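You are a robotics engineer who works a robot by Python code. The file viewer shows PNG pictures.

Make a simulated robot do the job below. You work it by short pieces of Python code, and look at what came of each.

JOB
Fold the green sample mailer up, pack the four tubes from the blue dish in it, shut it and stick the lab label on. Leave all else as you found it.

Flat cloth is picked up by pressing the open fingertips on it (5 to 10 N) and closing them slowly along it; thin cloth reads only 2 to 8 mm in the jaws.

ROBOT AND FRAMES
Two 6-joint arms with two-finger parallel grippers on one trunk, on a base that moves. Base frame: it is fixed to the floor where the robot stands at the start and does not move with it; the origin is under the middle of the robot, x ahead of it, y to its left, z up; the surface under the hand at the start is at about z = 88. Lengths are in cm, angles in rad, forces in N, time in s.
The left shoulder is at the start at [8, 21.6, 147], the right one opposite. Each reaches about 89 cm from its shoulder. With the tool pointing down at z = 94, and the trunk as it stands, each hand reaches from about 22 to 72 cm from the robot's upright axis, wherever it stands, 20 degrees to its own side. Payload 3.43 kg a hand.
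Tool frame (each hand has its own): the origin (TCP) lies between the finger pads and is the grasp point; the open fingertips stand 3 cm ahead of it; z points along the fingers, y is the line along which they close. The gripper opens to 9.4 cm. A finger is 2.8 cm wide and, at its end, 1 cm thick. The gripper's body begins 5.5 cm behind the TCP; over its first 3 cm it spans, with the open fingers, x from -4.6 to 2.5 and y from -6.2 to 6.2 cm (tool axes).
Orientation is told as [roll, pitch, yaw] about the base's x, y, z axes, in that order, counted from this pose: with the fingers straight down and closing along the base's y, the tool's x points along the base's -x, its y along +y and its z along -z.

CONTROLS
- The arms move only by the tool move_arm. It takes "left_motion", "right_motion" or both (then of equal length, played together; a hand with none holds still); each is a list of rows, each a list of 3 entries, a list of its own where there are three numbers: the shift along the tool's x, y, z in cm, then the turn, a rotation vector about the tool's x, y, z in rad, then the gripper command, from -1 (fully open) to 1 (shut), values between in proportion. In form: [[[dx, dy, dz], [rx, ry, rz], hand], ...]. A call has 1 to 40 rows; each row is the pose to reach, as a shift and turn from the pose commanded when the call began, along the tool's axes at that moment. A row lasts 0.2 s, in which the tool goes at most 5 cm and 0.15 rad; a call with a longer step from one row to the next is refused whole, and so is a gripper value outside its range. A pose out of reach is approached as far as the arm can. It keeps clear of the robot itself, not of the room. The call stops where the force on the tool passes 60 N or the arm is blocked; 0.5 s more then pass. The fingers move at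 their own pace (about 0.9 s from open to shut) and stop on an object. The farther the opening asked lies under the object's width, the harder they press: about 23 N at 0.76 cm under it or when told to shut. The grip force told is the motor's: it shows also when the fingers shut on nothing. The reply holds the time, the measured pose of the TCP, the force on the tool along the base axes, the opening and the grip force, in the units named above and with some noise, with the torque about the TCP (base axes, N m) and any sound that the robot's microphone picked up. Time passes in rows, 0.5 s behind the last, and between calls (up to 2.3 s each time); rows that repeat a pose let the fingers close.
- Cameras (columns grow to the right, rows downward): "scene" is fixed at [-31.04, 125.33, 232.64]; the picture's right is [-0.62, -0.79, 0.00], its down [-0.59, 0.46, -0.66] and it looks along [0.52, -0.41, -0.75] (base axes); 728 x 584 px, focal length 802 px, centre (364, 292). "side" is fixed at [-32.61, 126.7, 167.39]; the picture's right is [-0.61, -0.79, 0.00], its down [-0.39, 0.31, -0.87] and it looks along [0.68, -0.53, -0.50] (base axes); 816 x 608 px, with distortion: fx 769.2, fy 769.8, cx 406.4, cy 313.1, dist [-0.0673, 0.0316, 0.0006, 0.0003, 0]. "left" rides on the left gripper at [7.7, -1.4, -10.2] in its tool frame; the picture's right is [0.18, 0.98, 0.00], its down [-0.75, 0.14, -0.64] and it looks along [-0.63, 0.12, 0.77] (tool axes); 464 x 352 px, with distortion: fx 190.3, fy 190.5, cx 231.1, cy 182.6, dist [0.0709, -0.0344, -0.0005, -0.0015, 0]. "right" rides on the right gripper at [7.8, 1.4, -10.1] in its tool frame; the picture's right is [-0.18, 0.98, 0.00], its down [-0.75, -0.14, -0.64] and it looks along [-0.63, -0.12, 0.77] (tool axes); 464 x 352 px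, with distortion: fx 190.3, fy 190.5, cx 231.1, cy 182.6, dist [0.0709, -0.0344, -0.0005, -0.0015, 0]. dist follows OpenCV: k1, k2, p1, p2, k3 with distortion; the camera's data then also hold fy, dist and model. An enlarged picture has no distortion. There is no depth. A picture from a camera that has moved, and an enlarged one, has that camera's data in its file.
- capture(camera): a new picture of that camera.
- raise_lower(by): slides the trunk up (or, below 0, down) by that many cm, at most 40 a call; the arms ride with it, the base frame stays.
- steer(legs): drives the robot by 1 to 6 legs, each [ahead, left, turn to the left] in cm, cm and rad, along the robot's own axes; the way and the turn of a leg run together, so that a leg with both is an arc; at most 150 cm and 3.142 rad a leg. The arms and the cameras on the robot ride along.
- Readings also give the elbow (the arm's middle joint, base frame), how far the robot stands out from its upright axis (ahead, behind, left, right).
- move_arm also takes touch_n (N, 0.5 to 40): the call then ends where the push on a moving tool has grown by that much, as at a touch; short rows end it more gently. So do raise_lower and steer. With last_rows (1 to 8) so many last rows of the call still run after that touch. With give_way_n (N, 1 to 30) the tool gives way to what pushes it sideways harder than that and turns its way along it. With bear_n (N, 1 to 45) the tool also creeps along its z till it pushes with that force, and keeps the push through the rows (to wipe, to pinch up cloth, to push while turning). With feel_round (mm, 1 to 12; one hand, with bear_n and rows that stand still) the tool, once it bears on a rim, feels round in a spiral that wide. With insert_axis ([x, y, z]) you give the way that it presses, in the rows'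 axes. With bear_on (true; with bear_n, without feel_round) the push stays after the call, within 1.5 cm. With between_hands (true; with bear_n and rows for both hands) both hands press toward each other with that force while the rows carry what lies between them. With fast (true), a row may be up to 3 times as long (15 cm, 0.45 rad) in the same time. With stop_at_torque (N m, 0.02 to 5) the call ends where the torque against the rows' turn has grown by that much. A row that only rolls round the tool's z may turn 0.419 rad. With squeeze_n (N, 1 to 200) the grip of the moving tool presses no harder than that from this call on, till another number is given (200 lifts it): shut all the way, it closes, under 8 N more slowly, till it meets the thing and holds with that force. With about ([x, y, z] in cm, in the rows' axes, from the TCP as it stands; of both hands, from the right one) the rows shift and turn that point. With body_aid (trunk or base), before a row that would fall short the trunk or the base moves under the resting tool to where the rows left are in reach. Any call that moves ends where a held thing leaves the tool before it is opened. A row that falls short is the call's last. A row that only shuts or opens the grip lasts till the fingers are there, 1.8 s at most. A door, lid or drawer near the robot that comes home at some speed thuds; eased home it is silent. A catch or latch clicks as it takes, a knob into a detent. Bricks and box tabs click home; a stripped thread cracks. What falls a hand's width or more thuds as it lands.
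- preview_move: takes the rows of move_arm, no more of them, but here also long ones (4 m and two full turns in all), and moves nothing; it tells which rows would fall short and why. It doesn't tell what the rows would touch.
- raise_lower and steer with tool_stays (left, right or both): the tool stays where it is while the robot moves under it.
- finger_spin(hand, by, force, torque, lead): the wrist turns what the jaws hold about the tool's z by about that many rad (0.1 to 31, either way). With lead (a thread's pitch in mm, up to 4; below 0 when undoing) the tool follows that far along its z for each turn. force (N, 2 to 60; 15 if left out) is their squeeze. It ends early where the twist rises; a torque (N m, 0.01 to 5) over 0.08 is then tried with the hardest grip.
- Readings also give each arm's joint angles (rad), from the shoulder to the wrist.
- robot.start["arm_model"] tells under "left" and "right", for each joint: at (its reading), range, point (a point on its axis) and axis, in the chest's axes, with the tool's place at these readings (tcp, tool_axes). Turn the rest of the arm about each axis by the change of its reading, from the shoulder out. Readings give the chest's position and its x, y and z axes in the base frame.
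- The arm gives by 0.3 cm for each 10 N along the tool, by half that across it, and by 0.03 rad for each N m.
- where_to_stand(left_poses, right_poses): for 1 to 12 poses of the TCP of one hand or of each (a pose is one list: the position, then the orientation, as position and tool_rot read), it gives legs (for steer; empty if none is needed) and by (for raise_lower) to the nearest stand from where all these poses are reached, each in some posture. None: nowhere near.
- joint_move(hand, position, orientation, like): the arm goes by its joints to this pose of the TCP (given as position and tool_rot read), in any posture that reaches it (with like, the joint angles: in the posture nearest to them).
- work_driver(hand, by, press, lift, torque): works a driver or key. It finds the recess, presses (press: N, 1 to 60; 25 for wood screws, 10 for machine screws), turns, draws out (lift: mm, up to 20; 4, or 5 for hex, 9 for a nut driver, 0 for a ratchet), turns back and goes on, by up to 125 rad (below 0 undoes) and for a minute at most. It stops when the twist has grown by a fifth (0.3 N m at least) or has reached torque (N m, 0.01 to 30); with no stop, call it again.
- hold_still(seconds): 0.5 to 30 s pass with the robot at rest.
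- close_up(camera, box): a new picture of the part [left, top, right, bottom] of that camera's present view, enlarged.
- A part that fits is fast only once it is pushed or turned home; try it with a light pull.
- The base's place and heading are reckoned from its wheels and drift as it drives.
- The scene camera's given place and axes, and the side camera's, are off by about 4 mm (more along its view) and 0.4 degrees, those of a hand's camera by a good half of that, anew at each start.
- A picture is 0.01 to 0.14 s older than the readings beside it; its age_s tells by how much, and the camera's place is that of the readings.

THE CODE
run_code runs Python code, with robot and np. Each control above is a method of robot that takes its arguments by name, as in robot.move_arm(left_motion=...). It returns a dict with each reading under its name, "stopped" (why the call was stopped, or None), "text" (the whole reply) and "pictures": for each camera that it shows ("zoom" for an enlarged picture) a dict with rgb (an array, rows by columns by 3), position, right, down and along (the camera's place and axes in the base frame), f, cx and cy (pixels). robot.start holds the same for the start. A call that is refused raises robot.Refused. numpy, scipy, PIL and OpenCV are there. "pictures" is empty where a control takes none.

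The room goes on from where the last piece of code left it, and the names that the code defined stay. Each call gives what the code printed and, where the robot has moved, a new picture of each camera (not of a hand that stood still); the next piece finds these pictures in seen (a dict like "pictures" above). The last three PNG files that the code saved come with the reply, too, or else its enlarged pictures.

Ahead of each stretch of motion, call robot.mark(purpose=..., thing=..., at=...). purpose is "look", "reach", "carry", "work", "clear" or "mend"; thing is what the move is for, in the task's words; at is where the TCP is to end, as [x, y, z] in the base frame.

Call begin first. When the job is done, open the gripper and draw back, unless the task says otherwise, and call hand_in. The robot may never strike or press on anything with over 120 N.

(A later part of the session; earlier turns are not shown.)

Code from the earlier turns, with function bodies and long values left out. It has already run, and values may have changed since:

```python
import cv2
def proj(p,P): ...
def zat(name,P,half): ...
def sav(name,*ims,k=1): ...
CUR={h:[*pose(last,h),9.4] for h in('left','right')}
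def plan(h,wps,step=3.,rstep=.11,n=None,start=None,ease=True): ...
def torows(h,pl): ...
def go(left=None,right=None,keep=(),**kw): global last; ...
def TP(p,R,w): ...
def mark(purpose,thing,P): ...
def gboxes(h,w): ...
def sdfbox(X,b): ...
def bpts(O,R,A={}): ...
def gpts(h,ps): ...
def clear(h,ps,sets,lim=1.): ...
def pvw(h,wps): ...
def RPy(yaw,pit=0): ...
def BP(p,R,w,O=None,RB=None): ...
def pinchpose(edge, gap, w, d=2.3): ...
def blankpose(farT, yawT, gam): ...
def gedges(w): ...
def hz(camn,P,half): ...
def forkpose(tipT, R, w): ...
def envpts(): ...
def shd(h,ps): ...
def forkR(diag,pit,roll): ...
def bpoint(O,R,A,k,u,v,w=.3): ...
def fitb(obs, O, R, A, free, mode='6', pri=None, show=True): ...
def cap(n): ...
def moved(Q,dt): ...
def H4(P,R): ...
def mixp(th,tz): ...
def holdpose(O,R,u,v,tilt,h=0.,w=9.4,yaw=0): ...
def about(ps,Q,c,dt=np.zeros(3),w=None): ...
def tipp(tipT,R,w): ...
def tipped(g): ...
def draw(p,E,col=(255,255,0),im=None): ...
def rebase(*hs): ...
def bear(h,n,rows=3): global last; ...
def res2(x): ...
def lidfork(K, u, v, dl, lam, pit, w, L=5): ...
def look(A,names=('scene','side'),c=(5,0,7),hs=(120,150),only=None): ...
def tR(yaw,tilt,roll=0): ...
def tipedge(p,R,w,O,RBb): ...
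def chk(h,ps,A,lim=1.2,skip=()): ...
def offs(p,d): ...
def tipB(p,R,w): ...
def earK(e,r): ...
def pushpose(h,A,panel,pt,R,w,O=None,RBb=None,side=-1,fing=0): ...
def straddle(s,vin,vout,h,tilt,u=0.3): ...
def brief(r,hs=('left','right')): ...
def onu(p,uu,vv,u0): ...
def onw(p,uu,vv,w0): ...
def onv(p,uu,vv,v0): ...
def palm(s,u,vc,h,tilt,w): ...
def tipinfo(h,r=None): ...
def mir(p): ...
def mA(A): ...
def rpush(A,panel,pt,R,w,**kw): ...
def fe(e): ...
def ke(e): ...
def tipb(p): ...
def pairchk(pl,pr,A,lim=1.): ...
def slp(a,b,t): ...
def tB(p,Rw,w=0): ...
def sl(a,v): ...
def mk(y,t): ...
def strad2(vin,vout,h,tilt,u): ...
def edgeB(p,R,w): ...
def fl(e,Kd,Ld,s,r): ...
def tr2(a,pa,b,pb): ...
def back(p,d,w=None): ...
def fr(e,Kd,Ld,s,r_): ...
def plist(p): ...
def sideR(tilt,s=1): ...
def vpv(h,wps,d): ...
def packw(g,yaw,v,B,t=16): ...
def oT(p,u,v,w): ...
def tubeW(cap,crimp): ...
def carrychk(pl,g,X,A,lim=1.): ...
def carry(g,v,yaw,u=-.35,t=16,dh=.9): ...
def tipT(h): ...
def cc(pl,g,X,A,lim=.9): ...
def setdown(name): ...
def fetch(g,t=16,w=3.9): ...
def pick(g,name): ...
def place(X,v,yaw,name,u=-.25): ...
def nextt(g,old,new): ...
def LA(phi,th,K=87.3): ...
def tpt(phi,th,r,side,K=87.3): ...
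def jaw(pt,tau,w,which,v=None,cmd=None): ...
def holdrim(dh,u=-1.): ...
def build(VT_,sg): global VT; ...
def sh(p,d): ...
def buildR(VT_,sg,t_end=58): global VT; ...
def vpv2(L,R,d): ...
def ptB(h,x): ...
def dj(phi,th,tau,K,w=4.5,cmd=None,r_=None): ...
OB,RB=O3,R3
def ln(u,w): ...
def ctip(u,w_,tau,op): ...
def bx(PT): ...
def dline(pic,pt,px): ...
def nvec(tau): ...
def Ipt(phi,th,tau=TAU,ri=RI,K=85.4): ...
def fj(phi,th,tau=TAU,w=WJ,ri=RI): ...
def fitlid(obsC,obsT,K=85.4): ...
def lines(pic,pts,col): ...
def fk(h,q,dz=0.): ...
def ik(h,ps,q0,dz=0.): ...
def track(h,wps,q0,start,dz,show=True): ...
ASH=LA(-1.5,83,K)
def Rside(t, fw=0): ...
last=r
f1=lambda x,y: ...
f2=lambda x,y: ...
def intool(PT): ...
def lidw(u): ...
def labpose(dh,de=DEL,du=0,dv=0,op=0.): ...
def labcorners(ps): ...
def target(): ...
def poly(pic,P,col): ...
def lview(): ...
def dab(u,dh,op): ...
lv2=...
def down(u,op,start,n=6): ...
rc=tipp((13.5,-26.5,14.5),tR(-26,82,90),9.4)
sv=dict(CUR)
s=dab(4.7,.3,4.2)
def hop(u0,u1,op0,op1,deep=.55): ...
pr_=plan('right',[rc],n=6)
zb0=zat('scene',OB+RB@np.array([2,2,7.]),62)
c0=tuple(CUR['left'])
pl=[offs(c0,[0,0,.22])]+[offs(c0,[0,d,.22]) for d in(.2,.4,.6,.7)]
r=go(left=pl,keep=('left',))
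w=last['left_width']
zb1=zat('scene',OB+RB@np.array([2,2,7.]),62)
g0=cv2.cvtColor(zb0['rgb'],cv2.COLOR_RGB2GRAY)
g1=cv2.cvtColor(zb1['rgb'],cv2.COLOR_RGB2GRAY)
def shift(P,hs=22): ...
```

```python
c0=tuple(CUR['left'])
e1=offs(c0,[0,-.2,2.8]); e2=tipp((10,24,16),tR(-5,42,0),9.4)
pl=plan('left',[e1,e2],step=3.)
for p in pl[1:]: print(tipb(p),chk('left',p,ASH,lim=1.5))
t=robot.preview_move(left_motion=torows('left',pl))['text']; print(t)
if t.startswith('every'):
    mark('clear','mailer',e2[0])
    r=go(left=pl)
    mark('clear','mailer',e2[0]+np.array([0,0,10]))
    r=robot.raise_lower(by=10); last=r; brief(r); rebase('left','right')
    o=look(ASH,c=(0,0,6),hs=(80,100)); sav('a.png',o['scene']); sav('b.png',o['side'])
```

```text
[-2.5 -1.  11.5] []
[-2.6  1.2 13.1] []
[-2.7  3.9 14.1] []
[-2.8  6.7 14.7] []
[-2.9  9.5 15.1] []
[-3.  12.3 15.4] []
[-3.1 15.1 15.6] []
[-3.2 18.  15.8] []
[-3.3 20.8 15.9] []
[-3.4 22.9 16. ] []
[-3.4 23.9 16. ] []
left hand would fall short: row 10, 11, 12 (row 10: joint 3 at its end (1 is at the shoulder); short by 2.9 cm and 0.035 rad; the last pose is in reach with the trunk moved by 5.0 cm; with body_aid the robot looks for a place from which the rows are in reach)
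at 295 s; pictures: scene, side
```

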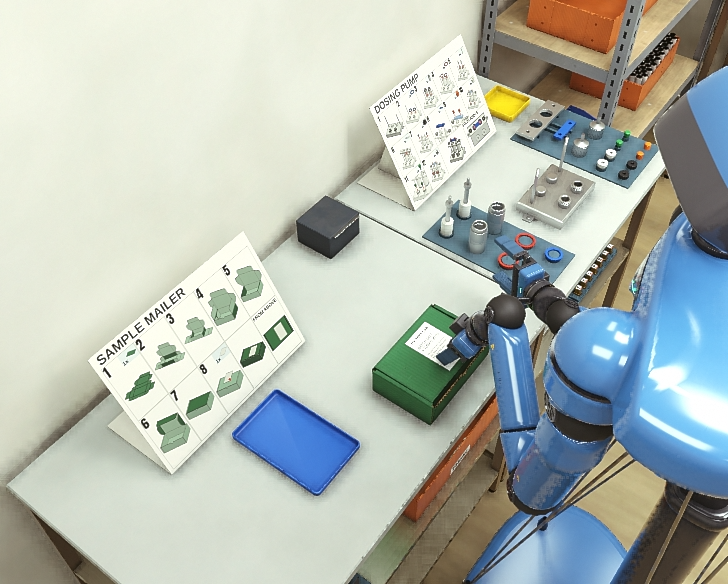

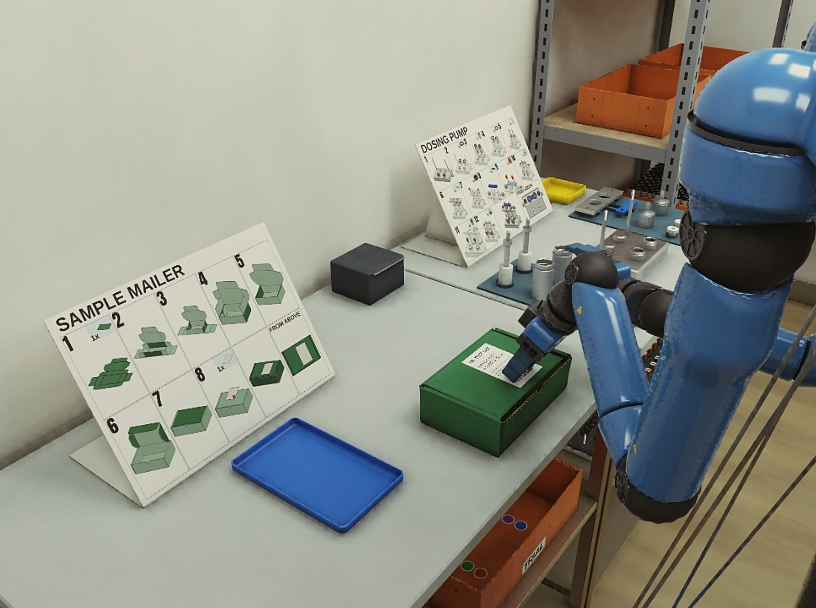

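```python
e2=tipp((11.5,10,12.5),tR(-5,38,0),9.4)
pl=plan('left',[e1,e2],step=2.6)
print([chk('left',p,ASH,lim=1.5) for p in pl[1:]])
t=robot.preview_move(left_motion=torows('left',pl))['text']; print(t)
if t.startswith('every'):
    mark('clear','mailer',e2[0])
    r=go(left=pl)
    mark('clear','mailer',e2[0]+np.array([0,0,11.5]))
    r=robot.raise_lower(by=11.5); last=r; brief(r); rebase('left','right')
    o=look(ASH,c=(0,0,6),hs=(80,100)); sav('a.png',o['scene']); sav('b.png',o['side'])
```

```text
[[], [], [], [], [], [], []]
every row is in reach
left err 0.18 0.006
stopped: None
left T [ 9.67 10.1  14.7 ] z [ 0.61 -0.06 -0.79] F [ 0.1 -1.1  0. ] M [-0.01  0.01  0.02] w 9.2 g 0.1 q [-0.522, -0.162, 0.0, 2.386, -0.267, -1.611, 0.347]
right T [ 10.83 -24.96  14.85] z [ 0.89 -0.43 -0.14] F [-0.2  0.6 -0.3] M [0.01 0.02 0.02] w 9.39 g 0.0 q [-0.178, -0.496, 0.0, 2.194, 1.967, 0.672, -0.393]
stopped: None
left T [ 9.75 10.01 26.26] z [ 0.61 -0.06 -0.79] F [0.1 0.4 0.3] M [-0.04  0.02 -0.02] w 9.2 g 0.0 q [-0.522, -0.159, 0.0, 2.388, -0.267, -1.616, 0.347]
right T [ 10.87 -25.    26.34] z [ 0.89 -0.43 -0.14] F [-0.   0.2  0.6] M [ 0.   -0.03 -0.01] w 9.39 g 0.1 q [-0.176, -0.496, 0.0, 2.196, 1.97, 0.67, -0.396]
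at 299 s; pictures: scene, right, left, side, c.png, a.png, b.png
```

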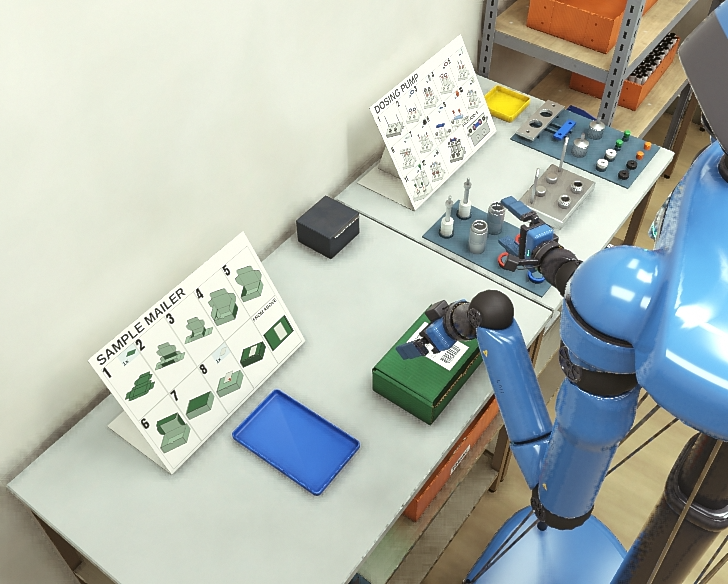

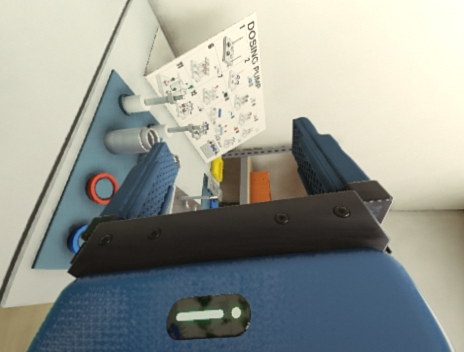

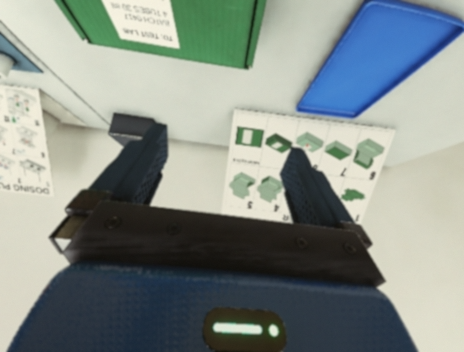

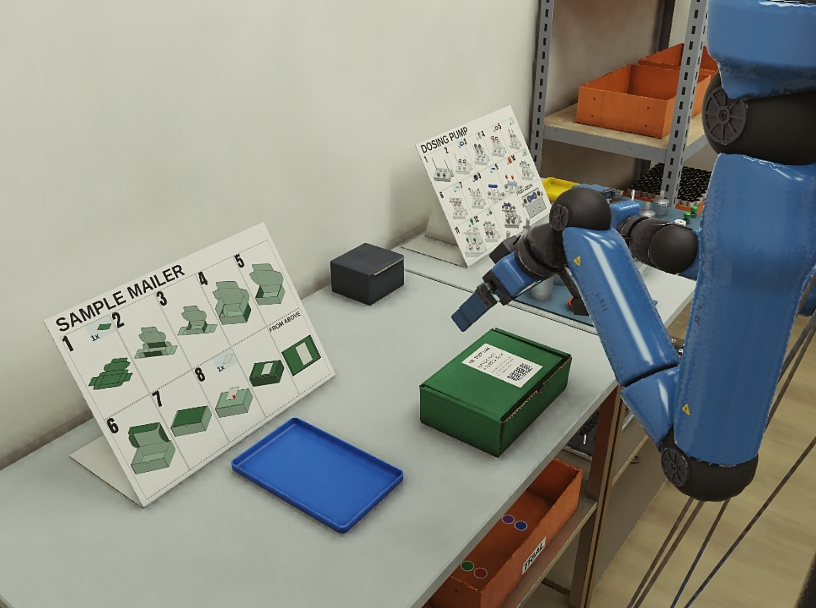

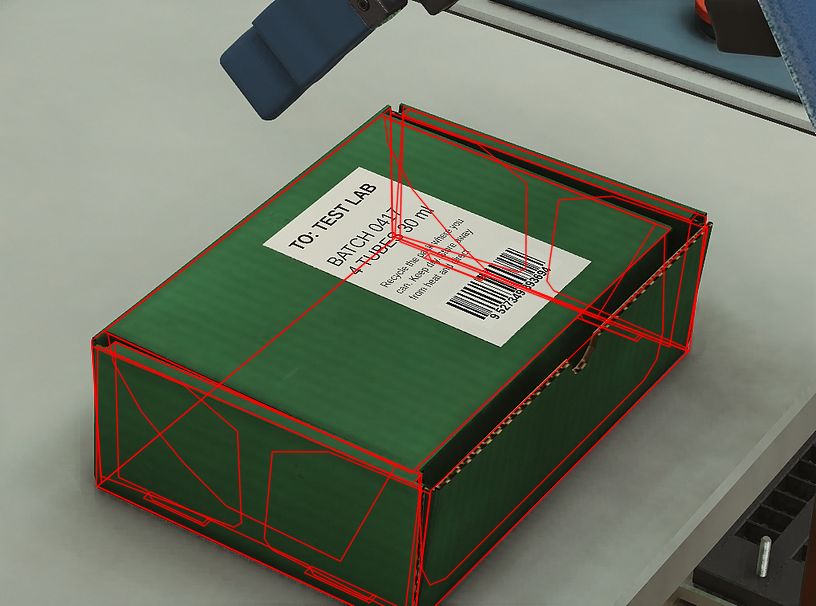

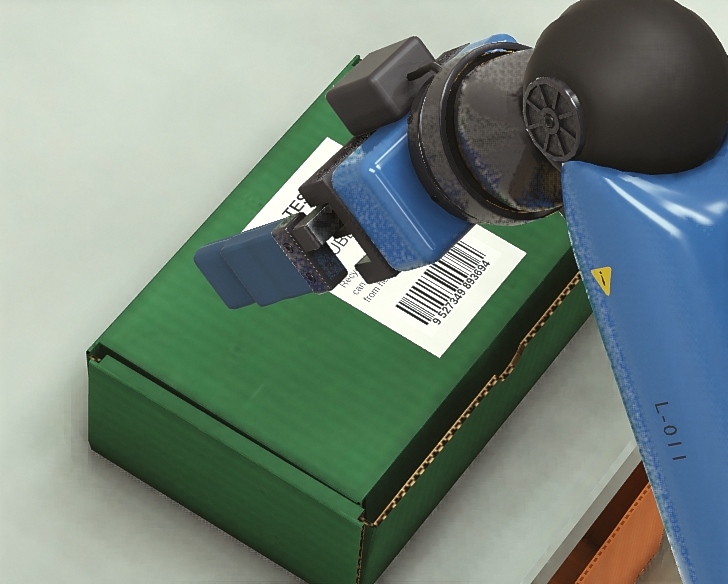

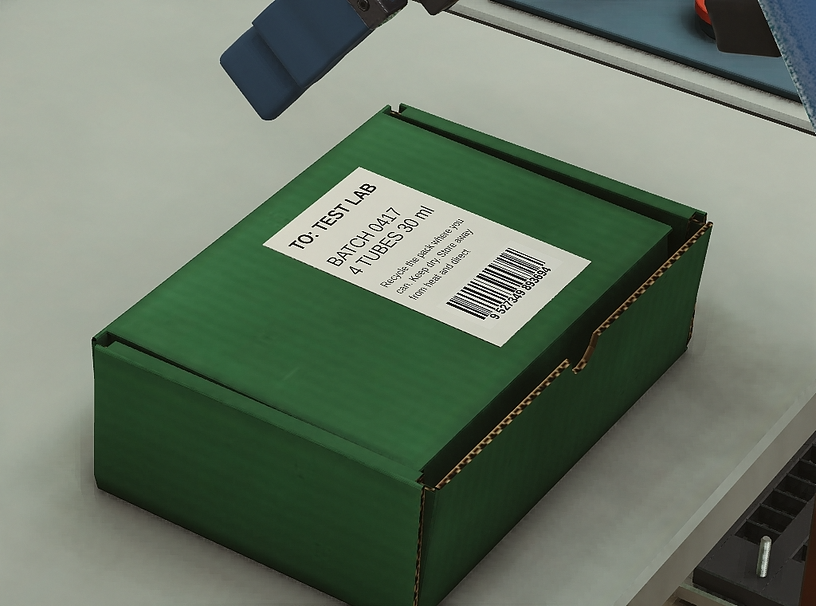

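```python
for n,f in(('scene','a.png'),('side','b.png')):
    a=robot.start['pictures'][n]['rgb']; b=cap(n)['rgb']
    g0=cv2.cvtColor(a,cv2.COLOR_RGB2GRAY); g1=cv2.cvtColor(b,cv2.COLOR_RGB2GRAY)
    sav(f,a,np.dstack([g0,g1,g1]))
for nm,px in(('FL',(502,347)),('FR',(591,260)),('BR',(359,167)),('BL',(263,245))):
    print(nm,onw(o['side'],*px,7.05))
```

```text
FL [-5.33  1.8   7.05]
FR [-5.16 -5.86  7.05]
BR [ 6.42 -6.2   7.05]
BL [6.34 1.45 7.05]
at 299 s; pictures: a.png, b.png
```

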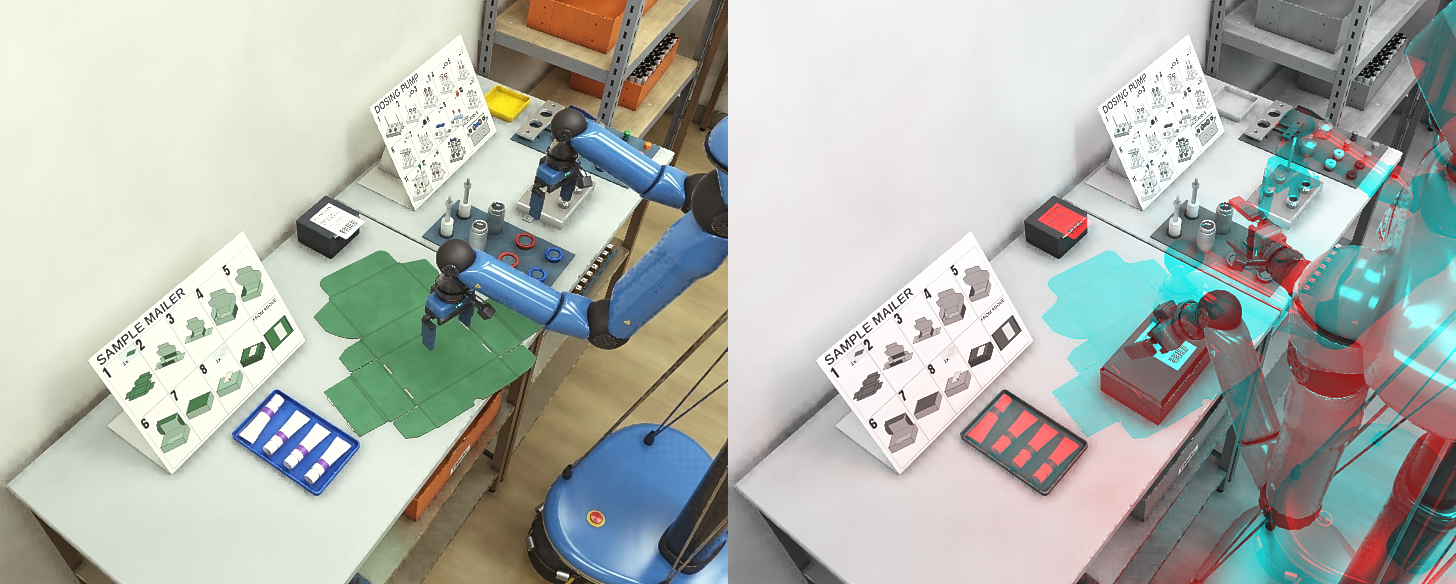

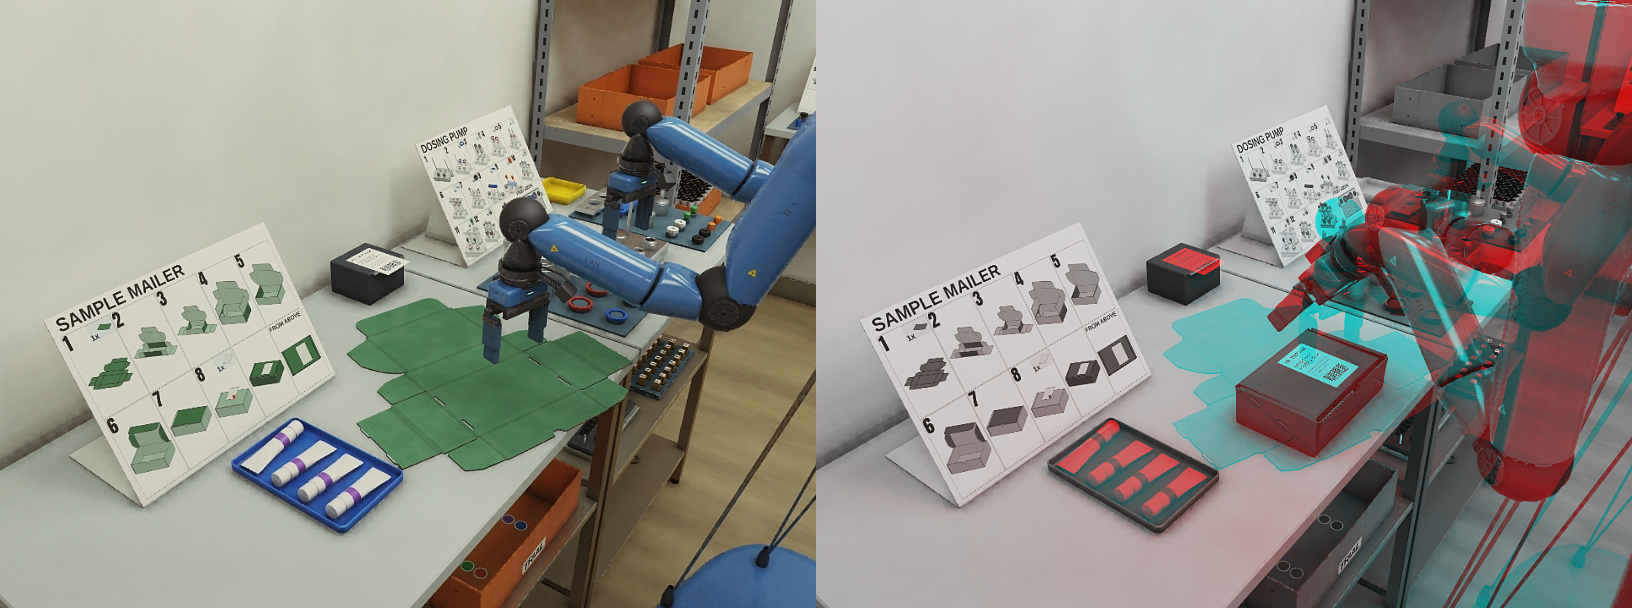

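Request:
hand_in()

```text
Handed in.
```

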